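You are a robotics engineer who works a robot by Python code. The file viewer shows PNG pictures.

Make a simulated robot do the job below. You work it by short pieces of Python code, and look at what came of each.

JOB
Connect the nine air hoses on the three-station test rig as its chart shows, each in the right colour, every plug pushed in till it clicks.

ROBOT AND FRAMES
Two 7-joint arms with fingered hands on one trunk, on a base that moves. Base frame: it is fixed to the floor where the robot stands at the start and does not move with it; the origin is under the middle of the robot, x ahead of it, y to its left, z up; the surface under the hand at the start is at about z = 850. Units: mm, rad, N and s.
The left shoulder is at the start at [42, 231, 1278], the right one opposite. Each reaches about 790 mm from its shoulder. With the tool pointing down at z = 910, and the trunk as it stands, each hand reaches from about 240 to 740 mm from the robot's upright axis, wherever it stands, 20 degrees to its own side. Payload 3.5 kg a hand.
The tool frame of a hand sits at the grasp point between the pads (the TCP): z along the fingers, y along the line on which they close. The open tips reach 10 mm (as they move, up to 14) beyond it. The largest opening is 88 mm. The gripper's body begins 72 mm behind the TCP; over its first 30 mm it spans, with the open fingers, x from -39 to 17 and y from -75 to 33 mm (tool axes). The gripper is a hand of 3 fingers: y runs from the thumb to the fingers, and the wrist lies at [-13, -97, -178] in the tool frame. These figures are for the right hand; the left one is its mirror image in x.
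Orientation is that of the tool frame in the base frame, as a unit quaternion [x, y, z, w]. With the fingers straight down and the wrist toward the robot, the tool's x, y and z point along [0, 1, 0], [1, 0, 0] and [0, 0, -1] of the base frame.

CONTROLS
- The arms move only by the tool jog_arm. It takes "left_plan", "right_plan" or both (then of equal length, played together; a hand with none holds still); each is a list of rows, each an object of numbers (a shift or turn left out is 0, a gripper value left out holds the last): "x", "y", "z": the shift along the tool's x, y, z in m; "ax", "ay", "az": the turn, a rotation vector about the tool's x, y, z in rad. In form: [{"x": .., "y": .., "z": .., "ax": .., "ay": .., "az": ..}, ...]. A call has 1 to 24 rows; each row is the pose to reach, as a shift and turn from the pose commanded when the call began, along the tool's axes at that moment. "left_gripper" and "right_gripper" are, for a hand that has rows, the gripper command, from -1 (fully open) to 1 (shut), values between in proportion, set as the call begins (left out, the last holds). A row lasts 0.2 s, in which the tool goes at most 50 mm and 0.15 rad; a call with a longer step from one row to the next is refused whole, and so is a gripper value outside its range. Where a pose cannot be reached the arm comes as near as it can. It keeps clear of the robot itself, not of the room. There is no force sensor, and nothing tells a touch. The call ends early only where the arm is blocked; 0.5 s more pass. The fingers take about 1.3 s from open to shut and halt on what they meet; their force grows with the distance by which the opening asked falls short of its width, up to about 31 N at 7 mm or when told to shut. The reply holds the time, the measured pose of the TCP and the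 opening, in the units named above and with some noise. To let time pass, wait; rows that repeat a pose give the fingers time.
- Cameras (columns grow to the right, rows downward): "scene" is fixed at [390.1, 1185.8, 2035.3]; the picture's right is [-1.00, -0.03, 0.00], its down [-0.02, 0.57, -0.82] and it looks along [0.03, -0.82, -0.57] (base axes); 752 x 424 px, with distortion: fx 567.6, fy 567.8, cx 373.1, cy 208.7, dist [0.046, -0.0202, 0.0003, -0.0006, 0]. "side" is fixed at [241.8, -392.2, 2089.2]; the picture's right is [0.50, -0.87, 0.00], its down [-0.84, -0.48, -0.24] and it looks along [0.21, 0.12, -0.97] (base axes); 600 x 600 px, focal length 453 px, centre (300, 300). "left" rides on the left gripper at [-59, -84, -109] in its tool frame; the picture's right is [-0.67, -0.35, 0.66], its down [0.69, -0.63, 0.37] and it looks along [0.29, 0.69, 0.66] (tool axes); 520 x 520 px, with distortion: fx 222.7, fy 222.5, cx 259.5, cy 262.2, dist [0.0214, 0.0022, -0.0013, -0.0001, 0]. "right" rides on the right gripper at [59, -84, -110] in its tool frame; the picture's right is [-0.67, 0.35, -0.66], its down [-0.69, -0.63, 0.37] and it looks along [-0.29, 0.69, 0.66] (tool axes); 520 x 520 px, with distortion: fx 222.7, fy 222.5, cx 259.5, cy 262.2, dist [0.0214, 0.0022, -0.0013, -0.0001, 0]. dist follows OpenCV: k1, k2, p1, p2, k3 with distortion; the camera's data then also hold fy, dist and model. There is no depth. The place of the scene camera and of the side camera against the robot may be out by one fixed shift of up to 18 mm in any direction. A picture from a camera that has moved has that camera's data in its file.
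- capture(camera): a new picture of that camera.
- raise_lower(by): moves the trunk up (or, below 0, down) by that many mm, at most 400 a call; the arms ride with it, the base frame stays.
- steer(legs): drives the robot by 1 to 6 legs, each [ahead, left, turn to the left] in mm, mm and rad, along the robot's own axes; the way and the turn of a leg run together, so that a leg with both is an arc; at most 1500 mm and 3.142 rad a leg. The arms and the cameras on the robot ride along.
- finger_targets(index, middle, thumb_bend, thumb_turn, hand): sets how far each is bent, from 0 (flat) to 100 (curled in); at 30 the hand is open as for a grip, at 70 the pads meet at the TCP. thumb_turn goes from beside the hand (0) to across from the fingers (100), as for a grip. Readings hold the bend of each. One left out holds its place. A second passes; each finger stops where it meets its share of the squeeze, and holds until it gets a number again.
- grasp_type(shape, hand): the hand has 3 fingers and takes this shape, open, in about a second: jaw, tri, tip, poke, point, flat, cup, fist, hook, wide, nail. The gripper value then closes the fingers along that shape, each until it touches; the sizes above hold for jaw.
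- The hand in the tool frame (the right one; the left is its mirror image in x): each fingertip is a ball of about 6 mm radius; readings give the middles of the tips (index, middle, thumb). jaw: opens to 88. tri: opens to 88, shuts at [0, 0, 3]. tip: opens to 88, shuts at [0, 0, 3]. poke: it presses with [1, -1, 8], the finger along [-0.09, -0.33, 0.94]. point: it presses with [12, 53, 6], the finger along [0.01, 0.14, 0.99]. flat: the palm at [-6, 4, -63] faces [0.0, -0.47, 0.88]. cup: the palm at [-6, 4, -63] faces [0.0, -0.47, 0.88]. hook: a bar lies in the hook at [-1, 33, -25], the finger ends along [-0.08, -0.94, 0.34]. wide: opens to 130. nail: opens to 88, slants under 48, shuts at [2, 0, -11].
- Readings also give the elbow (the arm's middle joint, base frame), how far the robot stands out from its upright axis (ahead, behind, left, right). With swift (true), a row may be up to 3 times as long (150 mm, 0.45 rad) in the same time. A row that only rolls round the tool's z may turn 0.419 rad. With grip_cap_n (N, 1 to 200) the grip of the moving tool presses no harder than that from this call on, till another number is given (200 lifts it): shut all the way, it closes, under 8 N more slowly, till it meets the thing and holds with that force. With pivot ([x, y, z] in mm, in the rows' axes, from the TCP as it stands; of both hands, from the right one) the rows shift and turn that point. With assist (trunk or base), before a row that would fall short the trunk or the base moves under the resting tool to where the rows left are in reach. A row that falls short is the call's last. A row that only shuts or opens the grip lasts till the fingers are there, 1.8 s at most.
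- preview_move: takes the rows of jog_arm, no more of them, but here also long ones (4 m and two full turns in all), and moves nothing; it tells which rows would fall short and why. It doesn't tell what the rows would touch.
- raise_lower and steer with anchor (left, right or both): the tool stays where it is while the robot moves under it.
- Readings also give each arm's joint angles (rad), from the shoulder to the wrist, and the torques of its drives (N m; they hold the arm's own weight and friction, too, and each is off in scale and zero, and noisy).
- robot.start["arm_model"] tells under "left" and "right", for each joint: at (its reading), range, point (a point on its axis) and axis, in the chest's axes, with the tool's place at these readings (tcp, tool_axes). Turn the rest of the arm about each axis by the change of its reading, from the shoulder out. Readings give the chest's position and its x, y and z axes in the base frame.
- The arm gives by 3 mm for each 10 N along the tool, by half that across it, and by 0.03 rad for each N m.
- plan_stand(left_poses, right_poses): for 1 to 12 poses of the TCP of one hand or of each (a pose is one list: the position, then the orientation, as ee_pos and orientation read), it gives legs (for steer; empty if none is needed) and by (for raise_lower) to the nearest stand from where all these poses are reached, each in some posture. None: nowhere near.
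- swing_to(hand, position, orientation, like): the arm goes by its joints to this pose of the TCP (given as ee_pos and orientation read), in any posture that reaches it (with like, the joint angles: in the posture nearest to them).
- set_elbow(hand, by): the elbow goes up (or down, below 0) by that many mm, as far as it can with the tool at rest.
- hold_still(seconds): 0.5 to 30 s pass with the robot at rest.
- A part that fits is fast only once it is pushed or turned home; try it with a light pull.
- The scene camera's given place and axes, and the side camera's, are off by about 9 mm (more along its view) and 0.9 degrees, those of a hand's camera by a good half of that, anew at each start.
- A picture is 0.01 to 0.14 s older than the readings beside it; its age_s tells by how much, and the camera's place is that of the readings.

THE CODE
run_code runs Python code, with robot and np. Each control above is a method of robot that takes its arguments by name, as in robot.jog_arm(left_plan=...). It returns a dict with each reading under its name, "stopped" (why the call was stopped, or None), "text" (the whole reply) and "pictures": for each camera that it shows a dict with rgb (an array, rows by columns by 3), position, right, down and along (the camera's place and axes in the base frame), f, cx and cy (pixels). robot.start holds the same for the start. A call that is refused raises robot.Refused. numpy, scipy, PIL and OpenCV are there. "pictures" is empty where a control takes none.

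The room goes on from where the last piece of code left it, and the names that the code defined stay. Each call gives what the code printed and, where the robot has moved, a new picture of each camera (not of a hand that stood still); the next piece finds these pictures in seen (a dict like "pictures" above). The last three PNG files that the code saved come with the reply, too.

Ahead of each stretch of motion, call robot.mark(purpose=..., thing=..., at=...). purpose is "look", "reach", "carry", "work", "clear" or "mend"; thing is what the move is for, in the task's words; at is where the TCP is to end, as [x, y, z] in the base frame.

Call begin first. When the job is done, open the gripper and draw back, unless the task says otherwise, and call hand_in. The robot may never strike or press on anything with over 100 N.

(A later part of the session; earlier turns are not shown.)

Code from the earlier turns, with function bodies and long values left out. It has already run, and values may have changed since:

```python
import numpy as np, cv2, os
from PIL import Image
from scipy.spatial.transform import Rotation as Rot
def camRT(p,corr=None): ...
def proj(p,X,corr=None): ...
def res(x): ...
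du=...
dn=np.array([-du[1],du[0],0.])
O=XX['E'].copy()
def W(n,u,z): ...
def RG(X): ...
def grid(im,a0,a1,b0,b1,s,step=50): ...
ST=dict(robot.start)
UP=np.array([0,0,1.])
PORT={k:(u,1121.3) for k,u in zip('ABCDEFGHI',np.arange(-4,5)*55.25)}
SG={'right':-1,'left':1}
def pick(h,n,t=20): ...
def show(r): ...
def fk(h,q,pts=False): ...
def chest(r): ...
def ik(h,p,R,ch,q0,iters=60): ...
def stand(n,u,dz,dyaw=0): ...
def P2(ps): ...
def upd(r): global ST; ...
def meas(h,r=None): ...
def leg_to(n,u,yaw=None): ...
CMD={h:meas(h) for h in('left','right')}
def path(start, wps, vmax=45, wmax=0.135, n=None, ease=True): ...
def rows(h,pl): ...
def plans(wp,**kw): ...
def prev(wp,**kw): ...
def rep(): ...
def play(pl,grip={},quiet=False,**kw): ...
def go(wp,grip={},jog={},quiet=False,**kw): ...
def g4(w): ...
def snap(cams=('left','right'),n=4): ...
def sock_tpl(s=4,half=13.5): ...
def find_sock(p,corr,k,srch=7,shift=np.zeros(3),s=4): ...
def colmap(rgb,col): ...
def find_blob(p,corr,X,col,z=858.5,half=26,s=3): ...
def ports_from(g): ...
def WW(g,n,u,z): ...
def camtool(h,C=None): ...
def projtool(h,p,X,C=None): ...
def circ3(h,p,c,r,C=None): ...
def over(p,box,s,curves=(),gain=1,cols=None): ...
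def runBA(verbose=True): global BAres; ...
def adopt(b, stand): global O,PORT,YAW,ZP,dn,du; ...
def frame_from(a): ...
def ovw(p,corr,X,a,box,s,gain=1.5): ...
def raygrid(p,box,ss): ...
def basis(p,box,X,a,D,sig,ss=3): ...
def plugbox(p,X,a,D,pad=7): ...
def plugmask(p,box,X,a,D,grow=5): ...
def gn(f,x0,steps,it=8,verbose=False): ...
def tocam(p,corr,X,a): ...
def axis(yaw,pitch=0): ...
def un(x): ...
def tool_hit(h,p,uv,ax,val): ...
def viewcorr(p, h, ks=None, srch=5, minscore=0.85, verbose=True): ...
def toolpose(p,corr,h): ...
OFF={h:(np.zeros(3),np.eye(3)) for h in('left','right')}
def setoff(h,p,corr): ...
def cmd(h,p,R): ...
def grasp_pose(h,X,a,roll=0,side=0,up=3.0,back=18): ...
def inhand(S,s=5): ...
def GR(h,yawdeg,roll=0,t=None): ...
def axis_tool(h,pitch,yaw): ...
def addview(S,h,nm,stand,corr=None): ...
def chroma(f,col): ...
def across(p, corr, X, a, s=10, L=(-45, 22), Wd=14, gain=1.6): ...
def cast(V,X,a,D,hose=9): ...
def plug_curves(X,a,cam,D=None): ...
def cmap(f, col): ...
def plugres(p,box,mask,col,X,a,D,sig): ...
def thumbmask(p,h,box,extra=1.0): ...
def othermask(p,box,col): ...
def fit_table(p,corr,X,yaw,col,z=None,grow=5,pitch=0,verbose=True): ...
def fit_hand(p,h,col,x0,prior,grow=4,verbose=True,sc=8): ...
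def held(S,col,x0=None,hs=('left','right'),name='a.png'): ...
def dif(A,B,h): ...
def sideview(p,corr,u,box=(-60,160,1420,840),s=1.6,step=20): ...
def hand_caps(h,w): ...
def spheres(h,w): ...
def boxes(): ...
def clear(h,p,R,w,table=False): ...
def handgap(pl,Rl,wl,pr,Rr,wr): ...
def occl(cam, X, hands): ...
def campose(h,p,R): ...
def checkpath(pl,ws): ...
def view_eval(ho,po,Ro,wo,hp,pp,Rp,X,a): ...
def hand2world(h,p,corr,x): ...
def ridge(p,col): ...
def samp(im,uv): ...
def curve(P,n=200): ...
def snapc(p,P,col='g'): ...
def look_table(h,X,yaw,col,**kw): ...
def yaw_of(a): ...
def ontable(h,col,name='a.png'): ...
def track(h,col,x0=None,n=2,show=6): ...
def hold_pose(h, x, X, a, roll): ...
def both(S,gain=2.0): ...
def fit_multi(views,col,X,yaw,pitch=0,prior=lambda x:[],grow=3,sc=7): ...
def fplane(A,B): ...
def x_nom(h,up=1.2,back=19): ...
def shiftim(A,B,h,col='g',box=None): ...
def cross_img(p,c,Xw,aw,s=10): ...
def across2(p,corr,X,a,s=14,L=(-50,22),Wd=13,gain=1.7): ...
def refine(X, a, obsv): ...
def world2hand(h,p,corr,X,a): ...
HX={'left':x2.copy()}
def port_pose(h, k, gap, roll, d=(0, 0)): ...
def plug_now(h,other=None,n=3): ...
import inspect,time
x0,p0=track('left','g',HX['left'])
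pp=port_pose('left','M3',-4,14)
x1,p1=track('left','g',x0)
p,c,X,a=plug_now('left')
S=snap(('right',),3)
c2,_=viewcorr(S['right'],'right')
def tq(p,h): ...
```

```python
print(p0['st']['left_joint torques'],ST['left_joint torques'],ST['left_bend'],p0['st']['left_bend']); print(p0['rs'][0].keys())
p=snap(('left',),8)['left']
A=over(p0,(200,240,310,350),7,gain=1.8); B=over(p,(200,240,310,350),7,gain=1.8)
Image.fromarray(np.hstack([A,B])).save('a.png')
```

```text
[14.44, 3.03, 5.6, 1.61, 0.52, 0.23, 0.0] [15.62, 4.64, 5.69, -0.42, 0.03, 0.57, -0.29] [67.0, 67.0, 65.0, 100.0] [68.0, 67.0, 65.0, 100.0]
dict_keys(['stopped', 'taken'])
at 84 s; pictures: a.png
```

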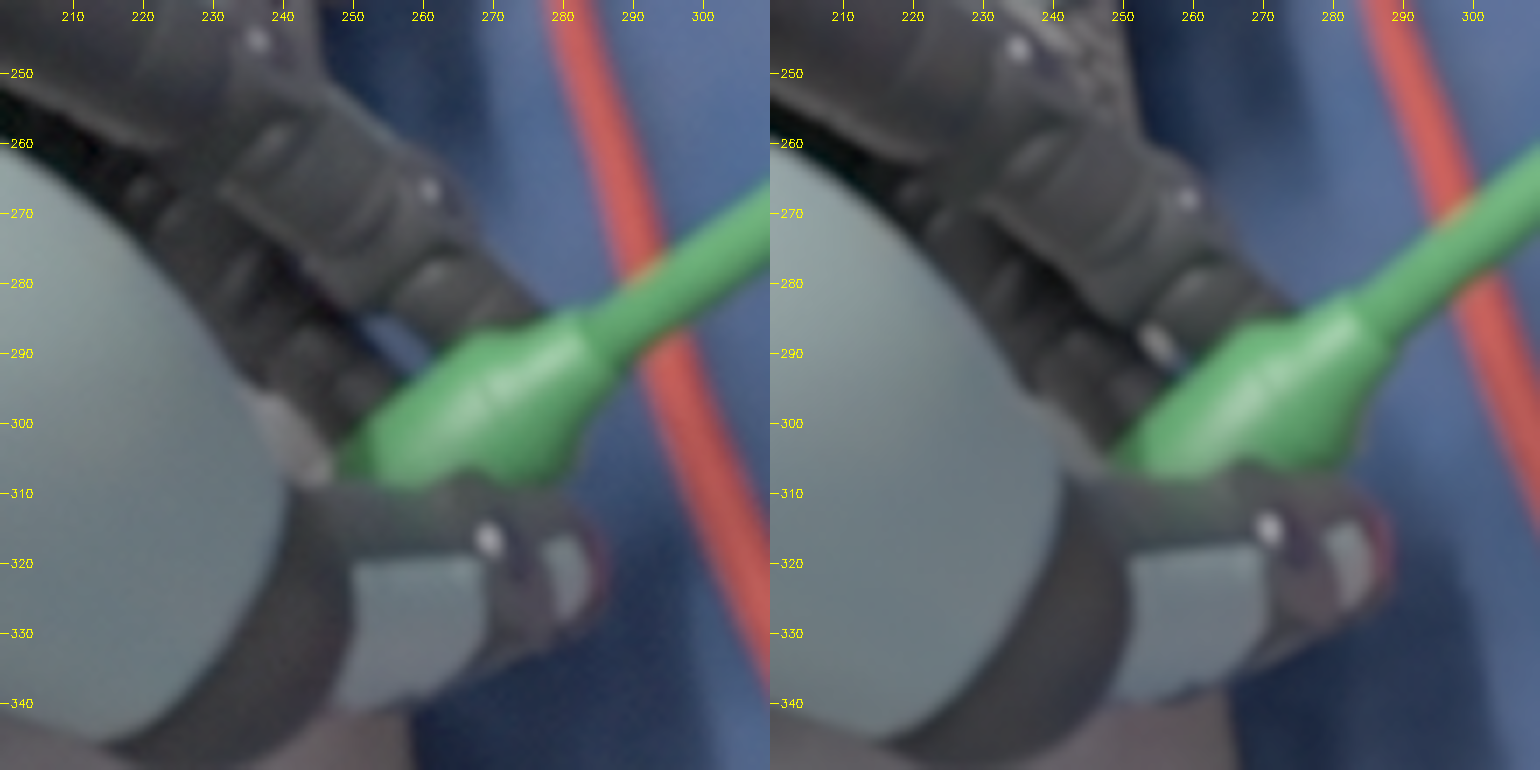

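```python
def force(h,dtau,st=None):
    st=st or ST; q=st[h+'_joint angles']; p,R,Ps,As=fk(h,q,True); Ca=np.array(st['chest axes']).T
    J=np.array([np.cross(As[i],p-Ps[i])/1000 for i in range(7)])@Ca.T
    w=np.array([1/1.2,1/1.2,1/.8,1/.8,1/.25,1/.25,1/.25]); F=np.linalg.lstsq(J*w[:,None],np.array(dtau)*w,rcond=None)[0]
    print('hand pushes (n,u,z)',RG(O+F),'res',(dtau-J@F).round(2))
T0=np.array(p0['st']['left_joint torques']); force('left',np.array(ST['left_joint torques'])-T0)
cp,cR=CMD['left']
r=go({'left':[(cp+4*dn-0.6*du,cR)]},vmax=2.5,wmax=0.03)
force('left',np.array(ST['left_joint torques'])-T0)
x2,p2=track('left','g',x1); shiftim(p0,p2,'left')
p,c,X,a=plug_now('left')
```

```text
hand pushes (n,u,z) [ 4.46 -1.76 -0.24] res [ 0.77 -0.73 -0.12 -0.64  0.02 -0.08 -0.14]
left nuz [-31.1  51.  885.1] err [-2.5  3.7 -1.3] rot(mrad) [-3. -0. -3.] w 8.0 q [1.401, 0.346, -1.021, 0.588, 2.442, -1.272, -0.92] elbow [-291. -194. 1079.]
right nuz [-37.  151.6 889.5] err [-2.   1.6 -0.5] rot(mrad) [-4. -1. -3.] w 25.6 q [0.915, 0.466, -0.244, 1.107, 1.965, -1.44, -0.915] elbow [-358.  366.  976.]
clock 85.3 chest [-641.9   41.6 1149. ]
hand pushes (n,u,z) [ 9.48 -3.18 -0.01] res [ 1.65 -1.13 -0.41 -0.74 -0.02 -0.13 -0.29]
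t 85.3 w 8.0 [[-3.7, 8.8, 4.7], [9.6, 10.1, 2.9], [-1.4, -11.4, 2.0]]
left shoulder [17.39 -1.41 -2.53] pitch,yaw [-2.59 -1.28] +- [0.86 0.66] at s=-18 [-0.59 -1.01 -1.71] rms 0.75
shift px [ 1.52 -4.93] rot deg -7.05
left sock {'M2': 0.95} shift [-0.01 -0.17 -0.11] [-0.15  0.06 -0.06] res 0.0
left actual [-31.2   50.33 885.71] off [-2.61  3.07 -0.71] [ 1.6   0.52 -1.8 ]
tip [  5.01  49.24 885.94] axis deg [ 0.14 -0.06]
at 85 s; pictures: scene, side, t.png
```

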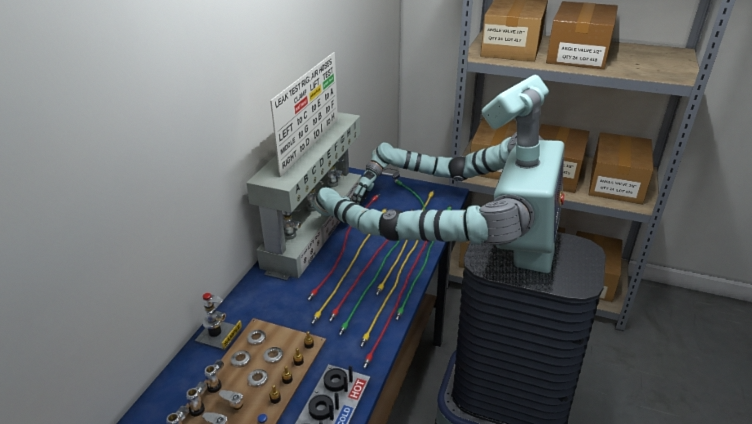

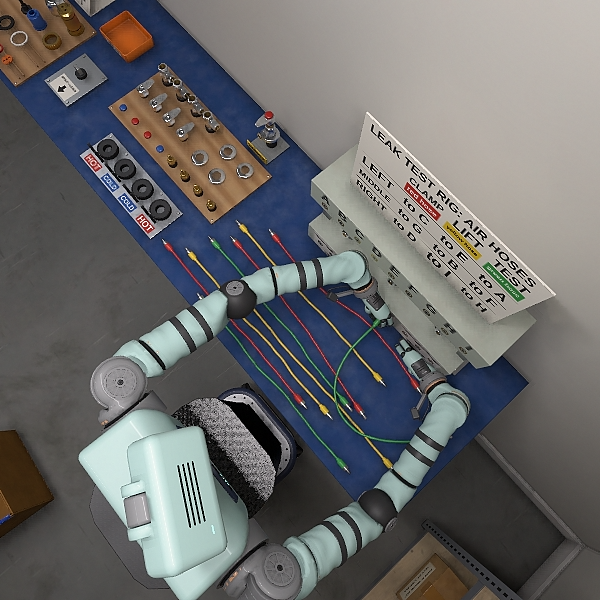

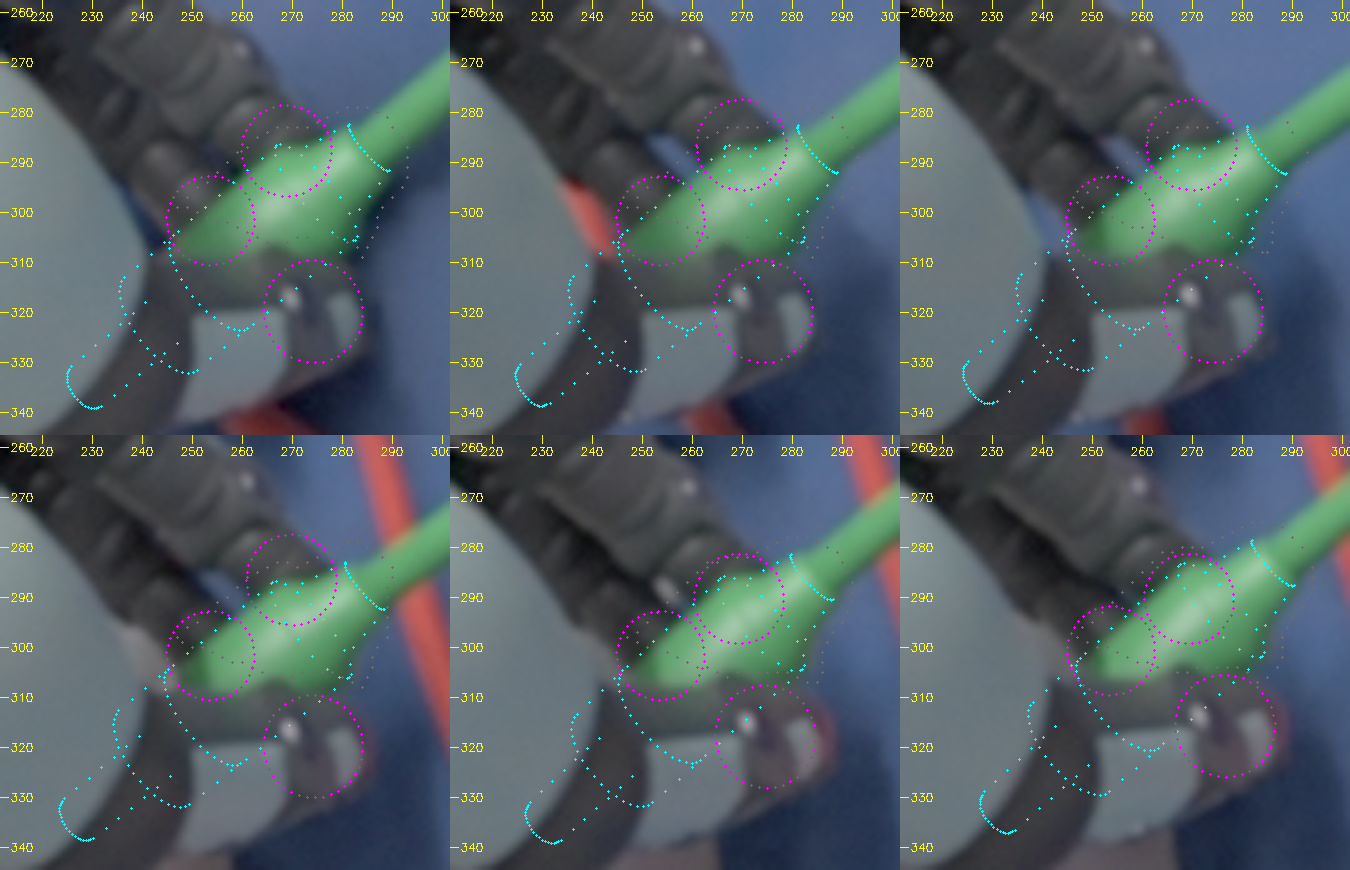

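```python
pl_,Rl_=toolpose(p,c,'left') if False else (CMD['left'][0]+OFF['left'][0],CMD['left'][1])
Xs=W(-15,*PORT['M3'])
print(view_eval('right',*CMD['right'],25,'left',pl_,Rl_,Xs,dn))
rng=np.random.default_rng(0); res=[]
for i in range(2500):
    n_,u_,z_=rng.uniform(-110,-25),rng.uniform(85,170),rng.uniform(878,930); yw,ro,ti=rng.uniform(-40,40),rng.uniform(0,60),rng.uniform(-10,40)
    po=W(n_,u_,z_); Ro=GR('right',yw,ro,ti)
    Rc,tc=campose('right',po,Ro); v=RG(O+tc-(Xs+15*dn)); 
    if np.linalg.norm(v)>210: continue
    e=view_eval('right',po,Ro,25,'left',pl_,Rl_,Xs,dn)
    if e['clr'][0]>6 and e['gap']>8 and e['oc'][0]>3 and e['oc'][1]>1: res.append((e['d'],np.round([n_,u_,z_,yw,ro,ti]),e))
res.sort(key=lambda r:r[0])
for r_ in res[:25]: print(r_[1],r_[2])
```

```text
{'oc': array([-2.7, -0.9, -4.5, -0.4,  7.6, 12.9]), 'uv': array([262., 260.]), 'd': 250, 'elev': 13, 'behind': 29, 'clr': (18.3, 'base', 'f'), 'gap': 52}
at 85 s; pictures: none, as the robot has not moved
```

```python
def obs_search(ho,hp,pp,Rp,Xs,a,N=4000,wo=25,dmax=260,rn=(-130,-22),ru=(40,150),rz=(-12,70),ryaw=(-50,50),rroll=(-10,60),rtilt=(-30,50),seed=0):
    rng=np.random.default_rng(seed); res=[]; t=RG(Xs+15*a); sg=-SG[ho]
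    for i in range(N):
        x=np.array([rng.uniform(*rn),t[1]+sg*rng.uniform(*ru),t[2]+rng.uniform(*rz),rng.uniform(*ryaw),rng.uniform(*rroll),rng.uniform(*rtilt)])
        po=W(*x[:3]); Ro=GR(ho,*x[3:]); Rc,tc=campose(ho,po,Ro); v=Xs+15*a-tc; d=np.linalg.norm(v)
        if d>dmax or (v@Rc)[2]/d<0.72: continue
        e=view_eval(ho,po,Ro,wo,hp,pp,Rp,Xs,a)
        if e['clr'][0]>5 and e['gap']>6 and e['oc'][0]>1.5: res.append((e['d'],x.round(),e))
    res.sort(key=lambda r:r[0]); return res
res=obs_search('right','left',pl_,Rl_,Xs,dn,N=9000)
print(len(res))
for r_ in res[:25]: print(r_[1],r_[2])
```

```text
440
[-22. 113. 923. -50.  49.  49.] {'oc': array([ 2.9,  3.7,  4.4,  4.4,  9.6, 14.7]), 'uv': array([160., 224.]), 'd': 161, 'elev': -2, 'behind': 82, 'clr': (5.2, 'base', 'f'), 'gap': 9}
[-46.  95. 877.  42.  -4.  24.] {'oc': array([ 2. , -1. , -3.4, -6.4, -6.8, -3.9]), 'uv': array([292., 355.]), 'd': 196, 'elev': 23, 'behind': 20, 'clr': (13.5, 'beam', 'w'), 'gap': 11}
[-58. 112. 929. -48.  56.  41.] {'oc': array([ 1.8,  2.9,  3.8,  4.9,  9.6, 14.7]), 'uv': array([145., 257.]), 'd': 201, 'elev': 0, 'behind': 80, 'clr': (43.5, 'base', 'f'), 'gap': 25}
[-57. 119. 918. -50.  43.  46.] {'oc': array([ 1.7,  2.8,  3.7,  4.9,  9.6, 14.7]), 'uv': array([177., 221.]), 'd': 201, 'elev': 1, 'behind': 80, 'clr': (37.8, 'base', 'f'), 'gap': 23}
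[-47.  92. 900.  50.   4.  32.] {'oc': array([ 6.7,  2.7, -1.6, -4.7,  0.6,  1.6]), 'uv': array([253., 361.]), 'd': 201, 'elev': 21, 'behind': 14, 'clr': (6.4, 'beam', 'w'), 'gap': 7}
[-85.  90. 884.  47.  11.  22.] {'oc': array([ 5.6,  0.9, -3.9, -1.6,  0.1, -3.1]), 'uv': array([291., 418.]), 'd': 202, 'elev': 18, 'behind': 23, 'clr': (22.5, 'lever170', 'w'), 'gap': 40}
[-39.  96. 919.  34.  53.  48.] {'oc': array([ 6.5,  1.1, -3.9, -1.7,  7.1, 12.5]), 'uv': array([205., 348.]), 'd': 203, 'elev': -4, 'behind': 28, 'clr': (12.7, 'base', 'w'), 'gap': 8}
[-45. 106. 879.  45.  -9.  25.] {'oc': array([ 2. , -0.6, -3. , -5.7, -8.3, -6.2]), 'uv': array([293., 355.]), 'd': 204, 'elev': 23, 'behind': 18, 'clr': (12.5, 'beam', 'w'), 'gap': 17}
[-88.  92. 889.  48.  15.  23.] {'oc': array([ 6. ,  1.3, -3.7, -1.8,  1.8, -1.3]), 'uv': array([289., 422.]), 'd': 205, 'elev': 17, 'behind': 22, 'clr': (24.9, 'lever170', 'w'), 'gap': 42}
[-51. 108. 951. -48.  30.  47.] {'oc': array([ 3.4,  4.6,  5.3,  6.1,  9.6, 14.7]), 'uv': array([160., 230.]), 'd': 206, 'elev': 15, 'behind': 72, 'clr': (39.4, 'base', 'f'), 'gap': 14}
[-60. 110. 905. -49.  54.  37.] {'oc': array([ 1.7,  2.6,  3.5,  4.6,  9.6, 14.7]), 'uv': array([179., 249.]), 'd': 207, 'elev': -4, 'behind': 79, 'clr': (42.0, 'base', 'f'), 'gap': 20}
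[-59.  95. 885.  33.  15.  19.] {'oc': array([ 2.3, -0.9, -3.8, -7. , -4.7, -1.9]), 'uv': array([292., 356.]), 'd': 207, 'elev': 17, 'behind': 22, 'clr': (26.1, 'colR', 'w'), 'gap': 14}
[-54.  95. 951.  37.  54.  40.] {'oc': array([ 6.2,  0.9, -4.1, -1.5,  6.5, 12. ]), 'uv': array([187., 399.]), 'd': 209, 'elev': 7, 'behind': 26, 'clr': (5.3, 'base', 'w'), 'gap': 17}
[-64. 114. 938. -47.  47.  46.] {'oc': array([ 2.3,  3.3,  4.1,  5.1,  9.6, 14.7]), 'uv': array([147., 242.]), 'd': 210, 'elev': 5, 'behind': 79, 'clr': (50.4, 'base', 'f'), 'gap': 28}
[-22. 109. 917.   9.  49.  35.] {'oc': array([ 4.2, -1. , -4.3, -0.4,  8. , 13.3]), 'uv': array([199., 303.]), 'd': 210, 'elev': 2, 'behind': 33, 'clr': (9.2, 'base', 'f'), 'gap': 18}
[-71. 102. 886.  44.  -5.  19.] {'oc': array([ 3.9, -1.4, -5.1, -0.9, -6.9, -9.9]), 'uv': array([292., 385.]), 'd': 211, 'elev': 26, 'behind': 23, 'clr': (12.9, 'beam', 'w'), 'gap': 32}
[-108.   92.  877.   21.   19.   -8.] {'oc': array([ 2.1, -1.9, -4.8,  0.2,  4.5,  1.7]), 'uv': array([379., 386.]), 'd': 211, 'elev': 20, 'behind': 30, 'clr': (21.8, 'lever170', 'w'), 'gap': 34}
[-61. 118. 878. -48.  47.  43.] {'oc': array([ 3.1,  3.6,  4.1,  4.2,  9.6, 14.7]), 'uv': array([215., 221.]), 'd': 212, 'elev': -11, 'behind': 74, 'clr': (42.8, 'base', 'f'), 'gap': 26}
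[-52.  96. 920.  19.  59.  34.] {'oc': array([ 3.5, -1.3, -5. , -0. ,  8.6, 13.8]), 'uv': array([216., 358.]), 'd': 212, 'elev': -2, 'behind': 36, 'clr': (34.5, 'base', 'w'), 'gap': 11}
[-44. 100. 914.  36.  39.  41.] {'oc': array([ 6.3,  2.1, -2.9, -2.3,  5.8, 11.3]), 'uv': array([223., 346.]), 'd': 212, 'elev': 3, 'behind': 23, 'clr': (9.2, 'base', 'w'), 'gap': 8}
[-69. 100. 885.  47.   5.  36.] {'oc': array([ 6.7,  1.5, -3.3, -2.2, -7.7, -7.9]), 'uv': array([265., 382.]), 'd': 214, 'elev': 13, 'behind': 22, 'clr': (44.9, 'beam', 'w'), 'gap': 30}
[-32. 104. 879.  23.  44.  45.] {'oc': array([ 5.7,  0.6, -3.9, -1.1,  7.7, 13.1]), 'uv': array([244., 304.]), 'd': 214, 'elev': -10, 'behind': 30, 'clr': (20.0, 'base', 't'), 'gap': 14}
[-68.  92. 929.  41.  29.  24.] {'oc': array([ 6.8,  1.6, -2.8, -2.5,  4. ,  4.5]), 'uv': array([239., 396.]), 'd': 214, 'elev': 20, 'behind': 19, 'clr': (8.8, 'colR', 'w'), 'gap': 21}
[-35.  96. 942.   4.  52.  -1.] {'oc': array([ 6.2,  1.5, -3.6, -1.9,  5.2, 10.2]), 'uv': array([225., 366.]), 'd': 215, 'elev': 16, 'behind': 22, 'clr': (5.7, 'base', 'w'), 'gap': 10}
[-83.  96. 893.  46.  14.  30.] {'oc': array([ 5.8,  1. , -3.9, -1.7, -0.8, -2.9]), 'uv': array([269., 404.]), 'd': 215, 'elev': 14, 'behind': 24, 'clr': (39.5, 'beam', 'w'), 'gap': 40}
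at 85 s; pictures: none, as the robot has not moved
```

```python
Xs=W(-17,*PORT['M3']); pl2=pl_-3*dn
res=obs_search('right','left',pl2,Rl_,Xs,dn,N=5000,rn=(-70,-22),ru=(45,90),rz=(-8,50),ryaw=(-5,35),rroll=(15,50),rtilt=(-5,30))
R0=CMD['right'][1]
res=[(Rot.from_matrix(GR('right',*x[3:])@R0.T).magnitude(),x,e) for d,x,e in res if e['oc'][1]>1.5 and e['clr'][0]>8 and e['gap']>12]
res.sort(key=lambda r:r[0]*100+r[2]['d'])
for r_ in res[:15]: print(round(r_[0],2),r_[1],r_[2])
```

```text
0.35 [-24. 106. 917.  -2.  41.   2.] {'oc': array([ 3.3,  1.7, -3.2, -2.3,  4.7,  9.9]), 'uv': array([231., 311.]), 'd': 216, 'elev': 16, 'behind': 23, 'clr': (8.3, 'base', 'f'), 'gap': 15}
0.33 [-24. 112. 906.   6.  41.  14.] {'oc': array([ 7.5,  2.1, -2.6, -2.8,  5.2, 10.6]), 'uv': array([234., 301.]), 'd': 218, 'elev': 9, 'behind': 24, 'clr': (9.8, 'base', 'w'), 'gap': 19}
0.28 [-26. 114. 925.   5.  38.  13.] {'oc': array([ 6.2,  1.6, -3.3, -2.2,  4.9, 10.1]), 'uv': array([222., 311.]), 'd': 225, 'elev': 16, 'behind': 24, 'clr': (12.8, 'base', 'f'), 'gap': 21}
0.29 [-34. 117. 903.   8.  35.  12.] {'oc': array([ 3.5,  1.9, -2.9, -2.6,  5.1, 10.6]), 'uv': array([250., 303.]), 'd': 227, 'elev': 12, 'behind': 24, 'clr': (20.5, 'base', 'f'), 'gap': 22}
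0.43 [-25. 107. 902.  21.  35.  29.] {'oc': array([ 5.5,  3.2, -1.9, -3.5,  4.5, 10.1]), 'uv': array([238., 306.]), 'd': 213, 'elev': 7, 'behind': 22, 'clr': (11.7, 'base', 'w'), 'gap': 13}
0.37 [-30. 110. 908.  17.  35.  23.] {'oc': array([ 3.3,  2.6, -2.1, -3.2,  4.8, 10.2]), 'uv': array([238., 310.]), 'd': 219, 'elev': 10, 'behind': 23, 'clr': (18.5, 'base', 't'), 'gap': 16}
0.42 [-24. 102. 931.   2.  45.   4.] {'oc': array([ 4.8,  1.9, -2.9, -2.5,  4.4,  9.5]), 'uv': array([218., 330.]), 'd': 215, 'elev': 17, 'behind': 22, 'clr': (13.6, 'base', 'f'), 'gap': 14}
0.33 [-34. 117. 892.  12.  37.  20.] {'oc': array([ 3.8,  2.1, -3. , -2.5,  5.5, 11. ]), 'uv': array([252., 300.]), 'd': 225, 'elev': 6, 'behind': 26, 'clr': (14.4, 'base', 'w'), 'gap': 23}
0.35 [-32. 115. 900.  17.  28.  24.] {'oc': array([ 3.4,  2.1, -2.7, -2.8,  5. , 10.5]), 'uv': array([252., 301.]), 'd': 223, 'elev': 11, 'behind': 24, 'clr': (20.3, 'base', 't'), 'gap': 21}
0.34 [-24. 114. 922.  15.  34.  23.] {'oc': array([ 7.1,  2.4, -2.7, -2.8,  4.5,  9.8]), 'uv': array([223., 307.]), 'd': 224, 'elev': 15, 'behind': 22, 'clr': (13.5, 'base', 'f'), 'gap': 21}
0.21 [-24. 136. 898.  -1.  36.  10.] {'oc': array([ 2.4,  1.9, -2.7, -2.6,  5.4, 10.9]), 'uv': array([241., 277.]), 'd': 237, 'elev': 10, 'behind': 24, 'clr': (8.1, 'base', 'f'), 'gap': 42}
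0.38 [-24. 110. 933.  11.  42.  20.] {'oc': array([ 6.7,  2. , -3. , -2.6,  4.8, 10.1]), 'uv': array([206., 319.]), 'd': 221, 'elev': 15, 'behind': 23, 'clr': (14.8, 'base', 't'), 'gap': 21}
0.37 [-27. 111. 934.   9.  42.  15.] {'oc': array([ 6.5,  1.8, -3.1, -2.4,  4.8, 10. ]), 'uv': array([212., 324.]), 'd': 224, 'elev': 16, 'behind': 23, 'clr': (19.0, 'base', 't'), 'gap': 21}
0.32 [-34. 120. 901.  15.  29.  23.] {'oc': array([ 3.9,  1.9, -2.8, -2.7,  5.3, 10.7]), 'uv': array([251., 301.]), 'd': 229, 'elev': 11, 'behind': 24, 'clr': (23.1, 'base', 't'), 'gap': 26}
0.22 [-23. 134. 916.   1.  35.  10.] {'oc': array([ 6.7,  2. , -3. , -2.5,  4.9, 10.2]), 'uv': array([230., 289.]), 'd': 240, 'elev': 15, 'behind': 23, 'clr': (8.5, 'base', 'f'), 'gap': 39}
at 85 s; pictures: none, as the robot has not moved
```

```python
po,Ro=W(-29,113,910),GR('right',10,38,16)
print(view_eval('right',po,Ro,25,'left',pl_,Rl_,W(-14,*PORT['M3']),dn))
cp,cR=CMD['left']
pl=plans({'right':[cmd('right',po,Ro)],'left':[(cp-2*dn,cR)]},vmax=20,wmax=0.1); checkpath({'right':pl['right']},{'left':10,'right':25})
robot.mark(purpose='look',thing='green plug tip at MIDDLE TEST port',at=[float(v) for v in po])
r=play(pl)
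force('left',np.array(ST['left_joint torques'])-T0)
x3,p3=track('left','g',x2)
p,c,X,a=plug_now('left')
pr_=snap(('right',),6)['right']; c2,o2=viewcorr(pr_,'right')
def sock_curves(k):
    u,z=PORT[k]; t=np.linspace(0,2*np.pi,25)
    return np.vstack([W(0*t,u+4*np.cos(t),z+4*np.sin(t))])
def sockview(p,c,k,Xw=None,aw=None,half=30,s=12,gain=1.8):
    q=proj(p,W(-5,*PORT[k]),c).round().astype(int); box=(q[0]-half,q[1]-half,q[0]+half,q[1]+half)
    cs=[proj(p,sock_curves(k),c)]; cols=[(255,0,255)]
    if Xw is not None: cs.append(proj(p,plug_curves(Xw,aw,camRT(p,c)[1]),c)); cols.append((0,255,255))
    return np.hstack([over(p,box,s,cs,gain,cols),over(p,box,s,gain=gain)])
Xw,aw=hand2world('left',p,c,np.r_[x3[0],HX['left'][1:]])
Image.fromarray(sockview(pr_,c2,'M3',Xw,aw)).save('a.png')
```

```text
{'oc': array([ 3.7,  1.9, -2.8, -2.7,  5.2, 10.6]), 'uv': array([238., 310.]), 'd': 224, 'elev': 12, 'behind': 24, 'clr': (16.4, 'base', 'f'), 'gap': 18}
right least clearance ((16.2, 'base', 'f'), 4) of 5
hand gap 20.2
left nuz [-32.2  48.6 885.6] err [-1.6  1.4 -0.8] rot(mrad) [-1. -1. -1.] w 8.0 q [1.398, 0.354, -1.023, 0.607, 2.435, -1.264, -0.911] elbow [-291. -196. 1078.]
right nuz [-29.1 111.9 909.5] err [-0.3 -0.5 -1.9] rot(mrad) [-2. -3. -1.] w 25.6 q [1.105, 0.335, -0.134, 0.646, 2.279, -1.71, -1.223] elbow [-324.  318. 1012.]
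clock 87.4 chest [-642.1   40.9 1149.1]
hand pushes (n,u,z) [ 8.72 -1.59 -0.01] res [ 1.03 -1.02  0.1  -0.59 -0.04 -0.13 -0.28]
t 87.4 w 8.0 [[-3.7, 8.8, 4.7], [9.6, 10.1, 2.9], [-0.2, -12.1, 2.0]]
left shoulder [17.9  -0.73 -1.98] pitch,yaw [-0.63  0.86] +- [0.96 0.68] at s=-18 [-0.1  -1.   -1.79] rms 0.75
left sock {'M2': 0.95} shift [ 0.66 -0.41  0.47] [-0.41 -0.45  0.25] res 0.1
left actual [-31.94  49.93 885.68] off [-1.35  2.67 -0.74] [-0.07  0.81  0.39]
tip [  4.27  48.75 885.92] axis deg [ 0.01 -0.04]
right sock {'F': 0.95, 'L1': 0.87} shift [ 1.28 -2.32  0.58] [1.03 2.38 1.87] res 0.3
at 87 s; pictures: scene, right, side, t.png, a.png
```

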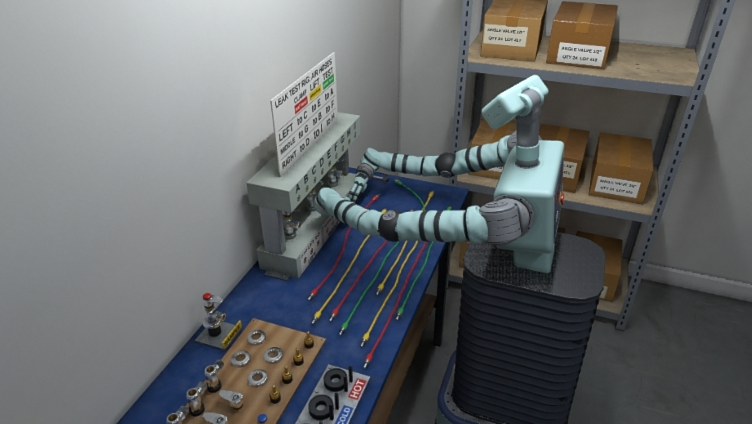

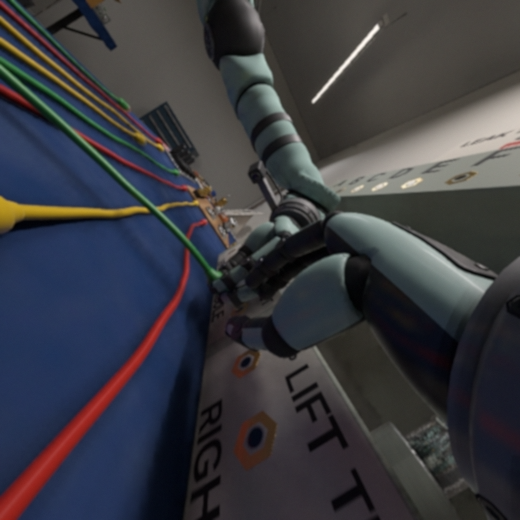

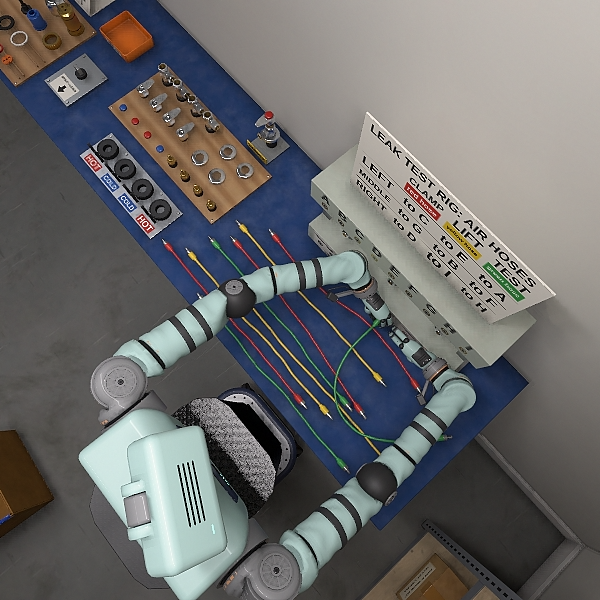

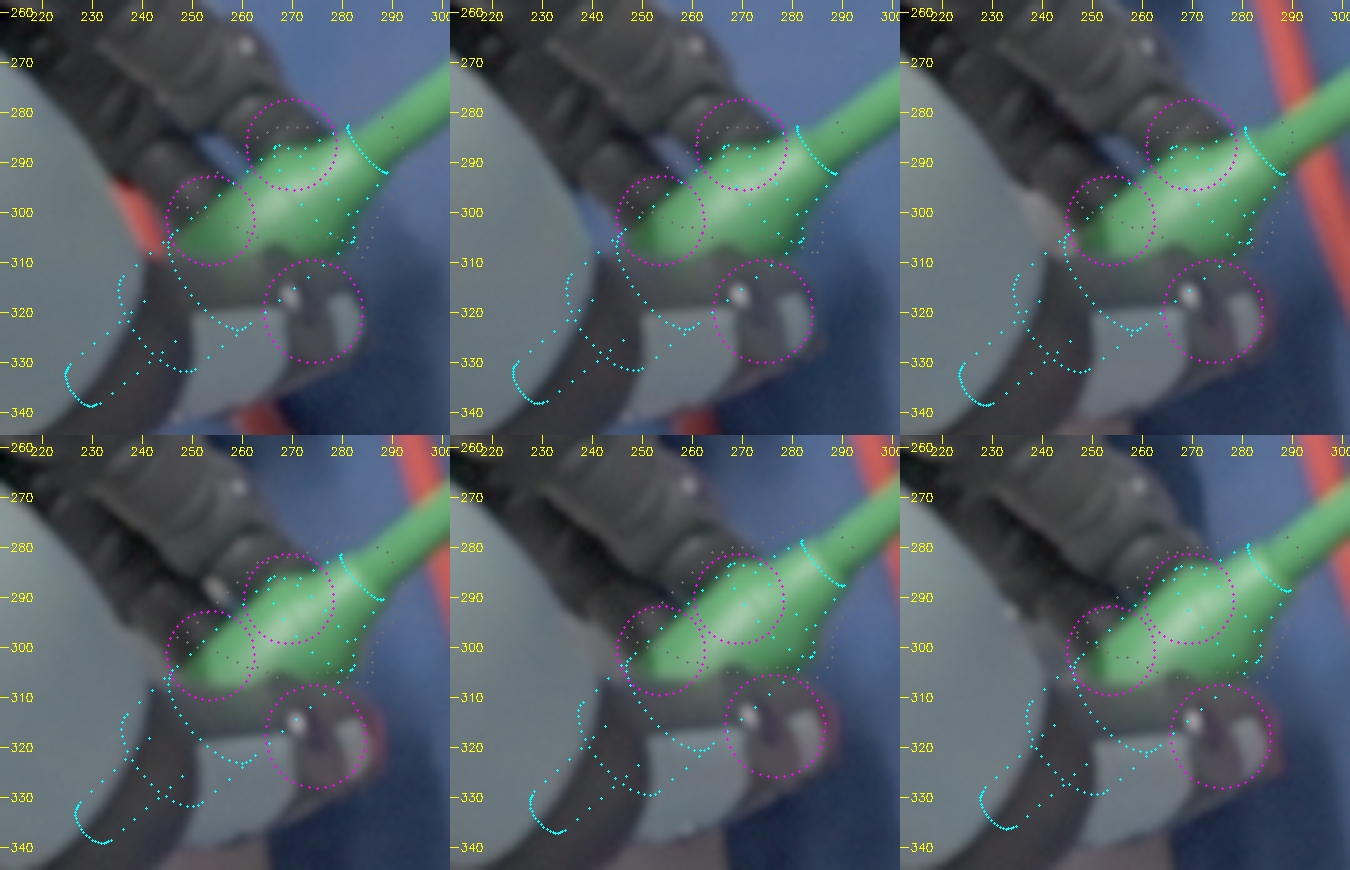

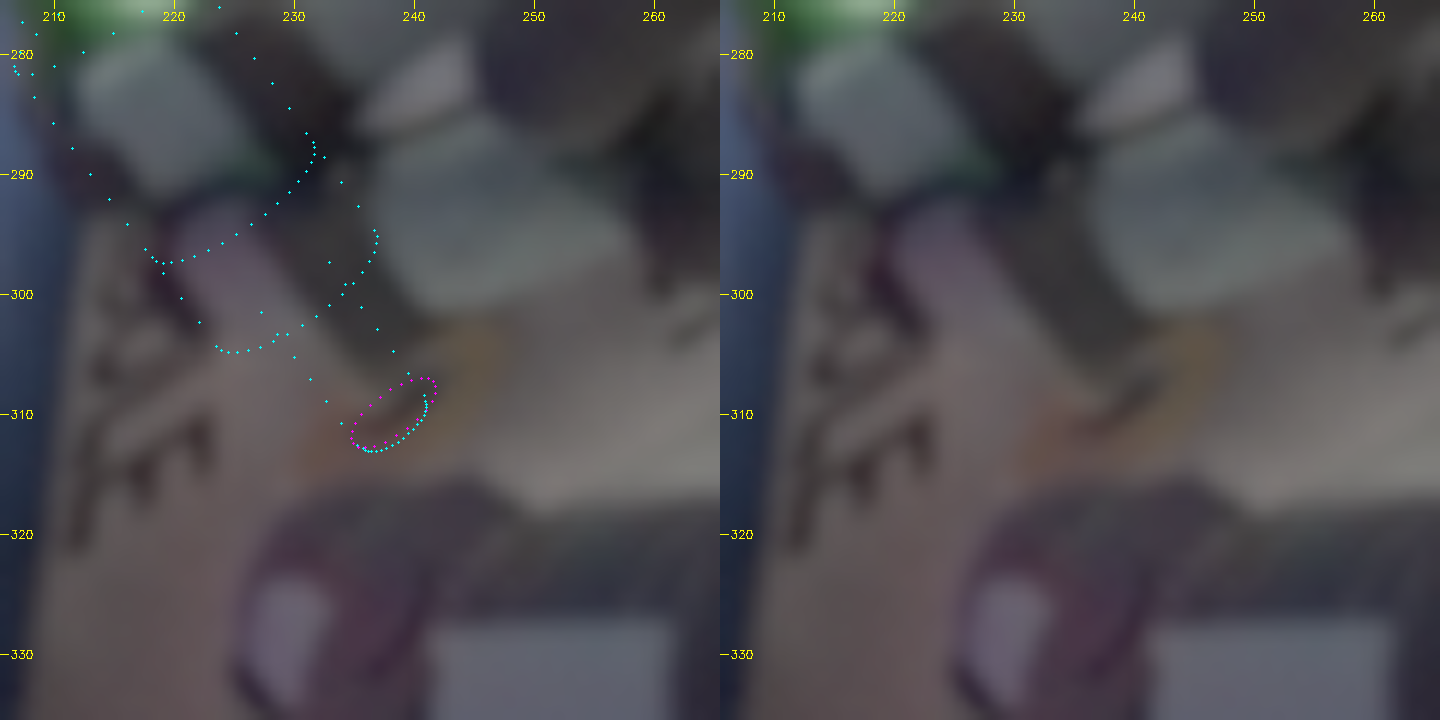

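```python
pr_=snap(('right',),16)['right']
def rect(p,c,k,half=16,s=12,gain=1.0,n=0):
    u,z=PORT[k]; g=np.arange(-half*s,half*s+1)/s; A,B=np.meshgrid(g,-g); uv=proj(p,W(0*A+n,u+A,z+B),c).astype(np.float32)
    return cv2.remap(p['rgbf'],uv[...,0],uv[...,1],cv2.INTER_CUBIC),g
ims=[]
for k in('M3','R1','R2'):
    im,g=rect(pr_,c2,k,20,10); ims.append(grid(np.clip(im*2.2,0,255).astype(np.uint8),-20,20,20,-20,10,5))
    print(k,im[200,::20].mean(1).round())
Image.fromarray(np.hstack(ims)).save('a.png')
q=pr_['rgbf'].mean(2); np.set_printoptions(linewidth=220); print(np.arange(226,250)); 
for y in range(298,317): print(y,q[y,226:250].round().astype(int))
im=pr_['rgbf'][280:330,210:260]; im=(im-25)/(110-25)*255
Image.fromarray(np.clip(cv2.resize(im,None,fx=16,fy=16,interpolation=cv2.INTER_CUBIC),0,255).astype(np.uint8)).save('b.png')
```

```text
M3 [15. 16. 16. 16. 17. 20. 23. 26. 28. 27. 22. 23. 30. 34. 36. 35. 30. 25. 22. 21. 21.]
R1 [21. 47. 73. 76. 71. 49. 42. 52. 26. 10. 10. 21. 46. 41. 41. 49. 51. 53. 52. 52. 53.]
R2 [53. 52. 51. 50. 49. 41. 41. 43.  9.  9. 10. 10. 46. 40. 41. 47. 48. 47. 46. 47. 47.]
[226 227 228 229 230 231 232 233 234 235 236 237 238 239 240 241 242 243 244 245 246 247 248 249]
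298 [38 37 32 25 18 16 15 15 15 14 14 17 25 36 43 46 47 47 47 48 50 51 51 52]
299 [40 40 38 31 23 17 15 15 15 15 14 14 19 29 40 47 50 50 51 52 53 52 50 49]
300 [42 42 41 36 28 20 16 15 15 15 14 14 15 22 34 43 49 50 50 51 50 47 44 42]
301 [43 43 43 42 36 27 19 16 15 15 15 15 15 17 24 34 40 42 43 42 40 37 36 36]
302 [44 44 45 46 43 36 26 19 16 16 16 16 16 15 17 22 27 30 33 34 33 31 32 35]
303 [45 45 46 47 46 42 34 24 18 16 16 16 16 16 16 18 23 28 32 33 33 31 32 33]
304 [47 46 46 46 45 43 39 30 22 17 17 17 17 18 20 24 28 32 33 34 33 32 32 33]
305 [49 47 46 44 44 42 40 36 28 22 19 18 19 21 25 30 32 32 33 33 33 33 33 34]
306 [49 48 46 45 43 41 40 38 34 28 23 22 22 25 27 29 29 30 32 32 33 33 34 35]
307 [48 47 46 45 43 40 40 39 37 34 29 26 26 25 24 23 25 29 31 33 33 34 35 37]
308 [47 46 45 44 42 40 39 39 39 38 36 32 28 24 20 20 25 30 33 34 35 35 37 39]
309 [47 46 45 44 42 40 39 38 39 39 39 35 28 22 20 23 29 33 35 36 36 37 38 40]
310 [47 46 45 44 42 40 39 37 36 34 32 29 24 21 24 30 33 35 36 37 38 38 40 42]
311 [45 45 45 44 42 40 37 34 33 29 26 24 23 26 31 34 36 37 37 39 40 41 43 44]
312 [44 44 44 43 41 38 35 33 32 30 28 28 30 32 35 36 38 39 40 41 43 45 47 48]
313 [43 43 43 42 40 37 35 34 33 33 32 33 33 35 36 38 40 41 41 43 46 49 51 53]
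314 [42 42 42 41 39 36 35 35 34 34 34 34 34 36 38 40 41 40 40 41 46 51 54 55]
315 [41 41 41 42 40 37 35 34 33 32 32 32 33 34 36 37 36 34 33 34 41 48 53 57]
316 [40 40 41 42 40 36 32 30 28 27 27 27 28 29 30 30 28 26 24 25 31 39 48 55]
at 87 s; pictures: a.png, b.png
```

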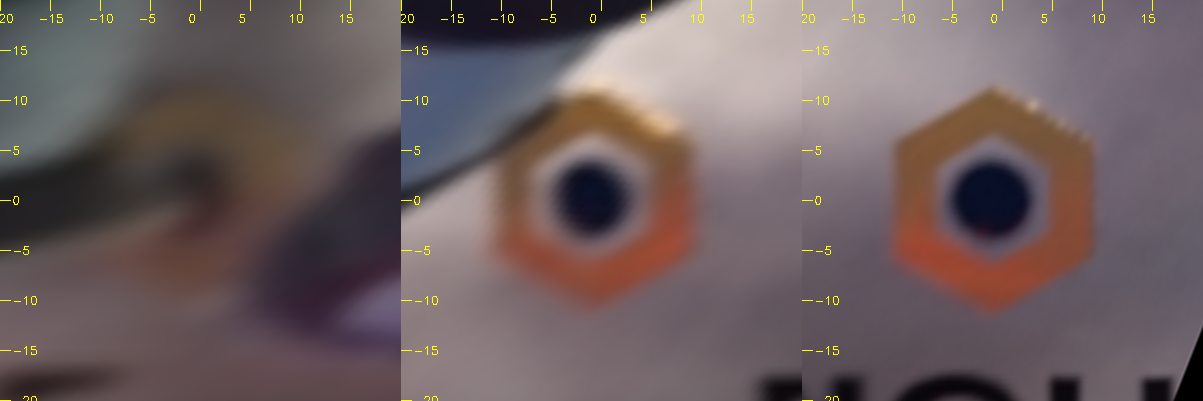

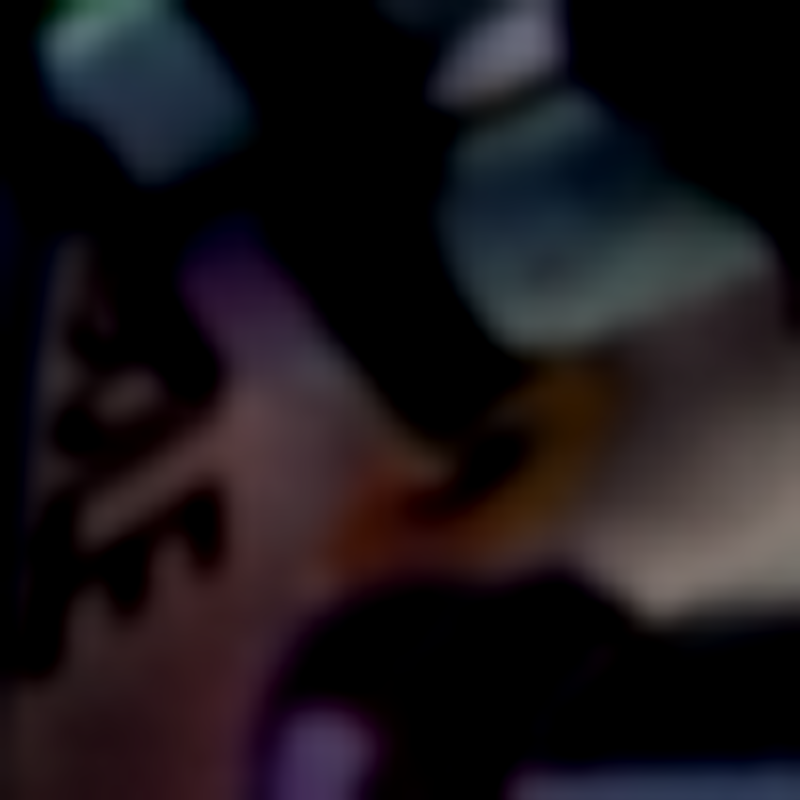

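```python
cp,cR=CMD['left']; print(RG(cp))
robot.mark(purpose='work',thing='green hose plug into MIDDLE TEST port',at=[float(v) for v in cp+12*dn])
r=go({'left':[(cp-4*dn+0.3*du,cR),(cp-4*dn+2.9*du+0.4*UP,cR),(cp-2.2*dn+2.9*du+0.4*UP,cR)]},vmax=3,wmax=0.03)
force('left',np.array(ST['left_joint torques'])-T0)
x4,p4=track('left','g',x3)
p,c,X,a=plug_now('left'); print('tip n',RG(toolpose(p,c,'left')[0])[0]+x4[0]+15)
pr2=snap(('right',),12)['right']
def rects(lst,k,half=16,s=14,g=2.8):
    return np.hstack([grid(np.clip(rect(p,c,k,half,s)[0]*g,0,255).astype(np.uint8),-half,half,half,-half,s,4) for p,c in lst])
Image.fromarray(rects([(pr_,c2),(pr2,c2)],'M3')).save('a.png')
```

```text
[-30.58  47.26 886.41]
left nuz [-33.5  50.  885.1] err [-0.7 -0.1 -1.7] rot(mrad) [-3.  1.  1.] w 9.2 q [1.393, 0.365, -1.026, 0.642, 2.423, -1.251, -0.892] elbow [-291. -200. 1077.]
right nuz [-29.2 112.3 908.4] err [-0.5 -0.1 -3. ] rot(mrad) [-2. -5. -5.] w 25.6 q [1.101, 0.337, -0.134, 0.656, 2.278, -1.709, -1.218] elbow [-321.  317. 1011.]
clock 88.7 chest [-640.2   39.7 1149.6]
hand pushes (n,u,z) [2.09 0.55 2.68] res [ 0.72 -0.53 -0.37 -0.69  0.1  -0.08 -0.25]
t 88.7 w 9.2 [[-3.4, 8.1, 3.0], [8.8, 8.8, 3.5], [3.5, -13.1, 2.3]]
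left shoulder [20.6  -2.02 -4.75] pitch,yaw [-8.16  0.33] +- [1.01 0.74] at s=-18 [ 2.78 -2.13 -2.2 ] rms 0.69
left sock {'M2': 0.94} shift [ 0.22 -0.02  0.23] [-0.04 -0.21  0.14] res 0.0
left actual [-31.25  51.65 884.48] off [ 1.53  1.49 -2.34] [ 1.06 -1.36  0.98]
tip [  4.95  50.46 884.64] axis deg [-0.02 -0.16]
tip n 4.348843496091099
at 89 s; pictures: scene, side, t.png, a.png
```

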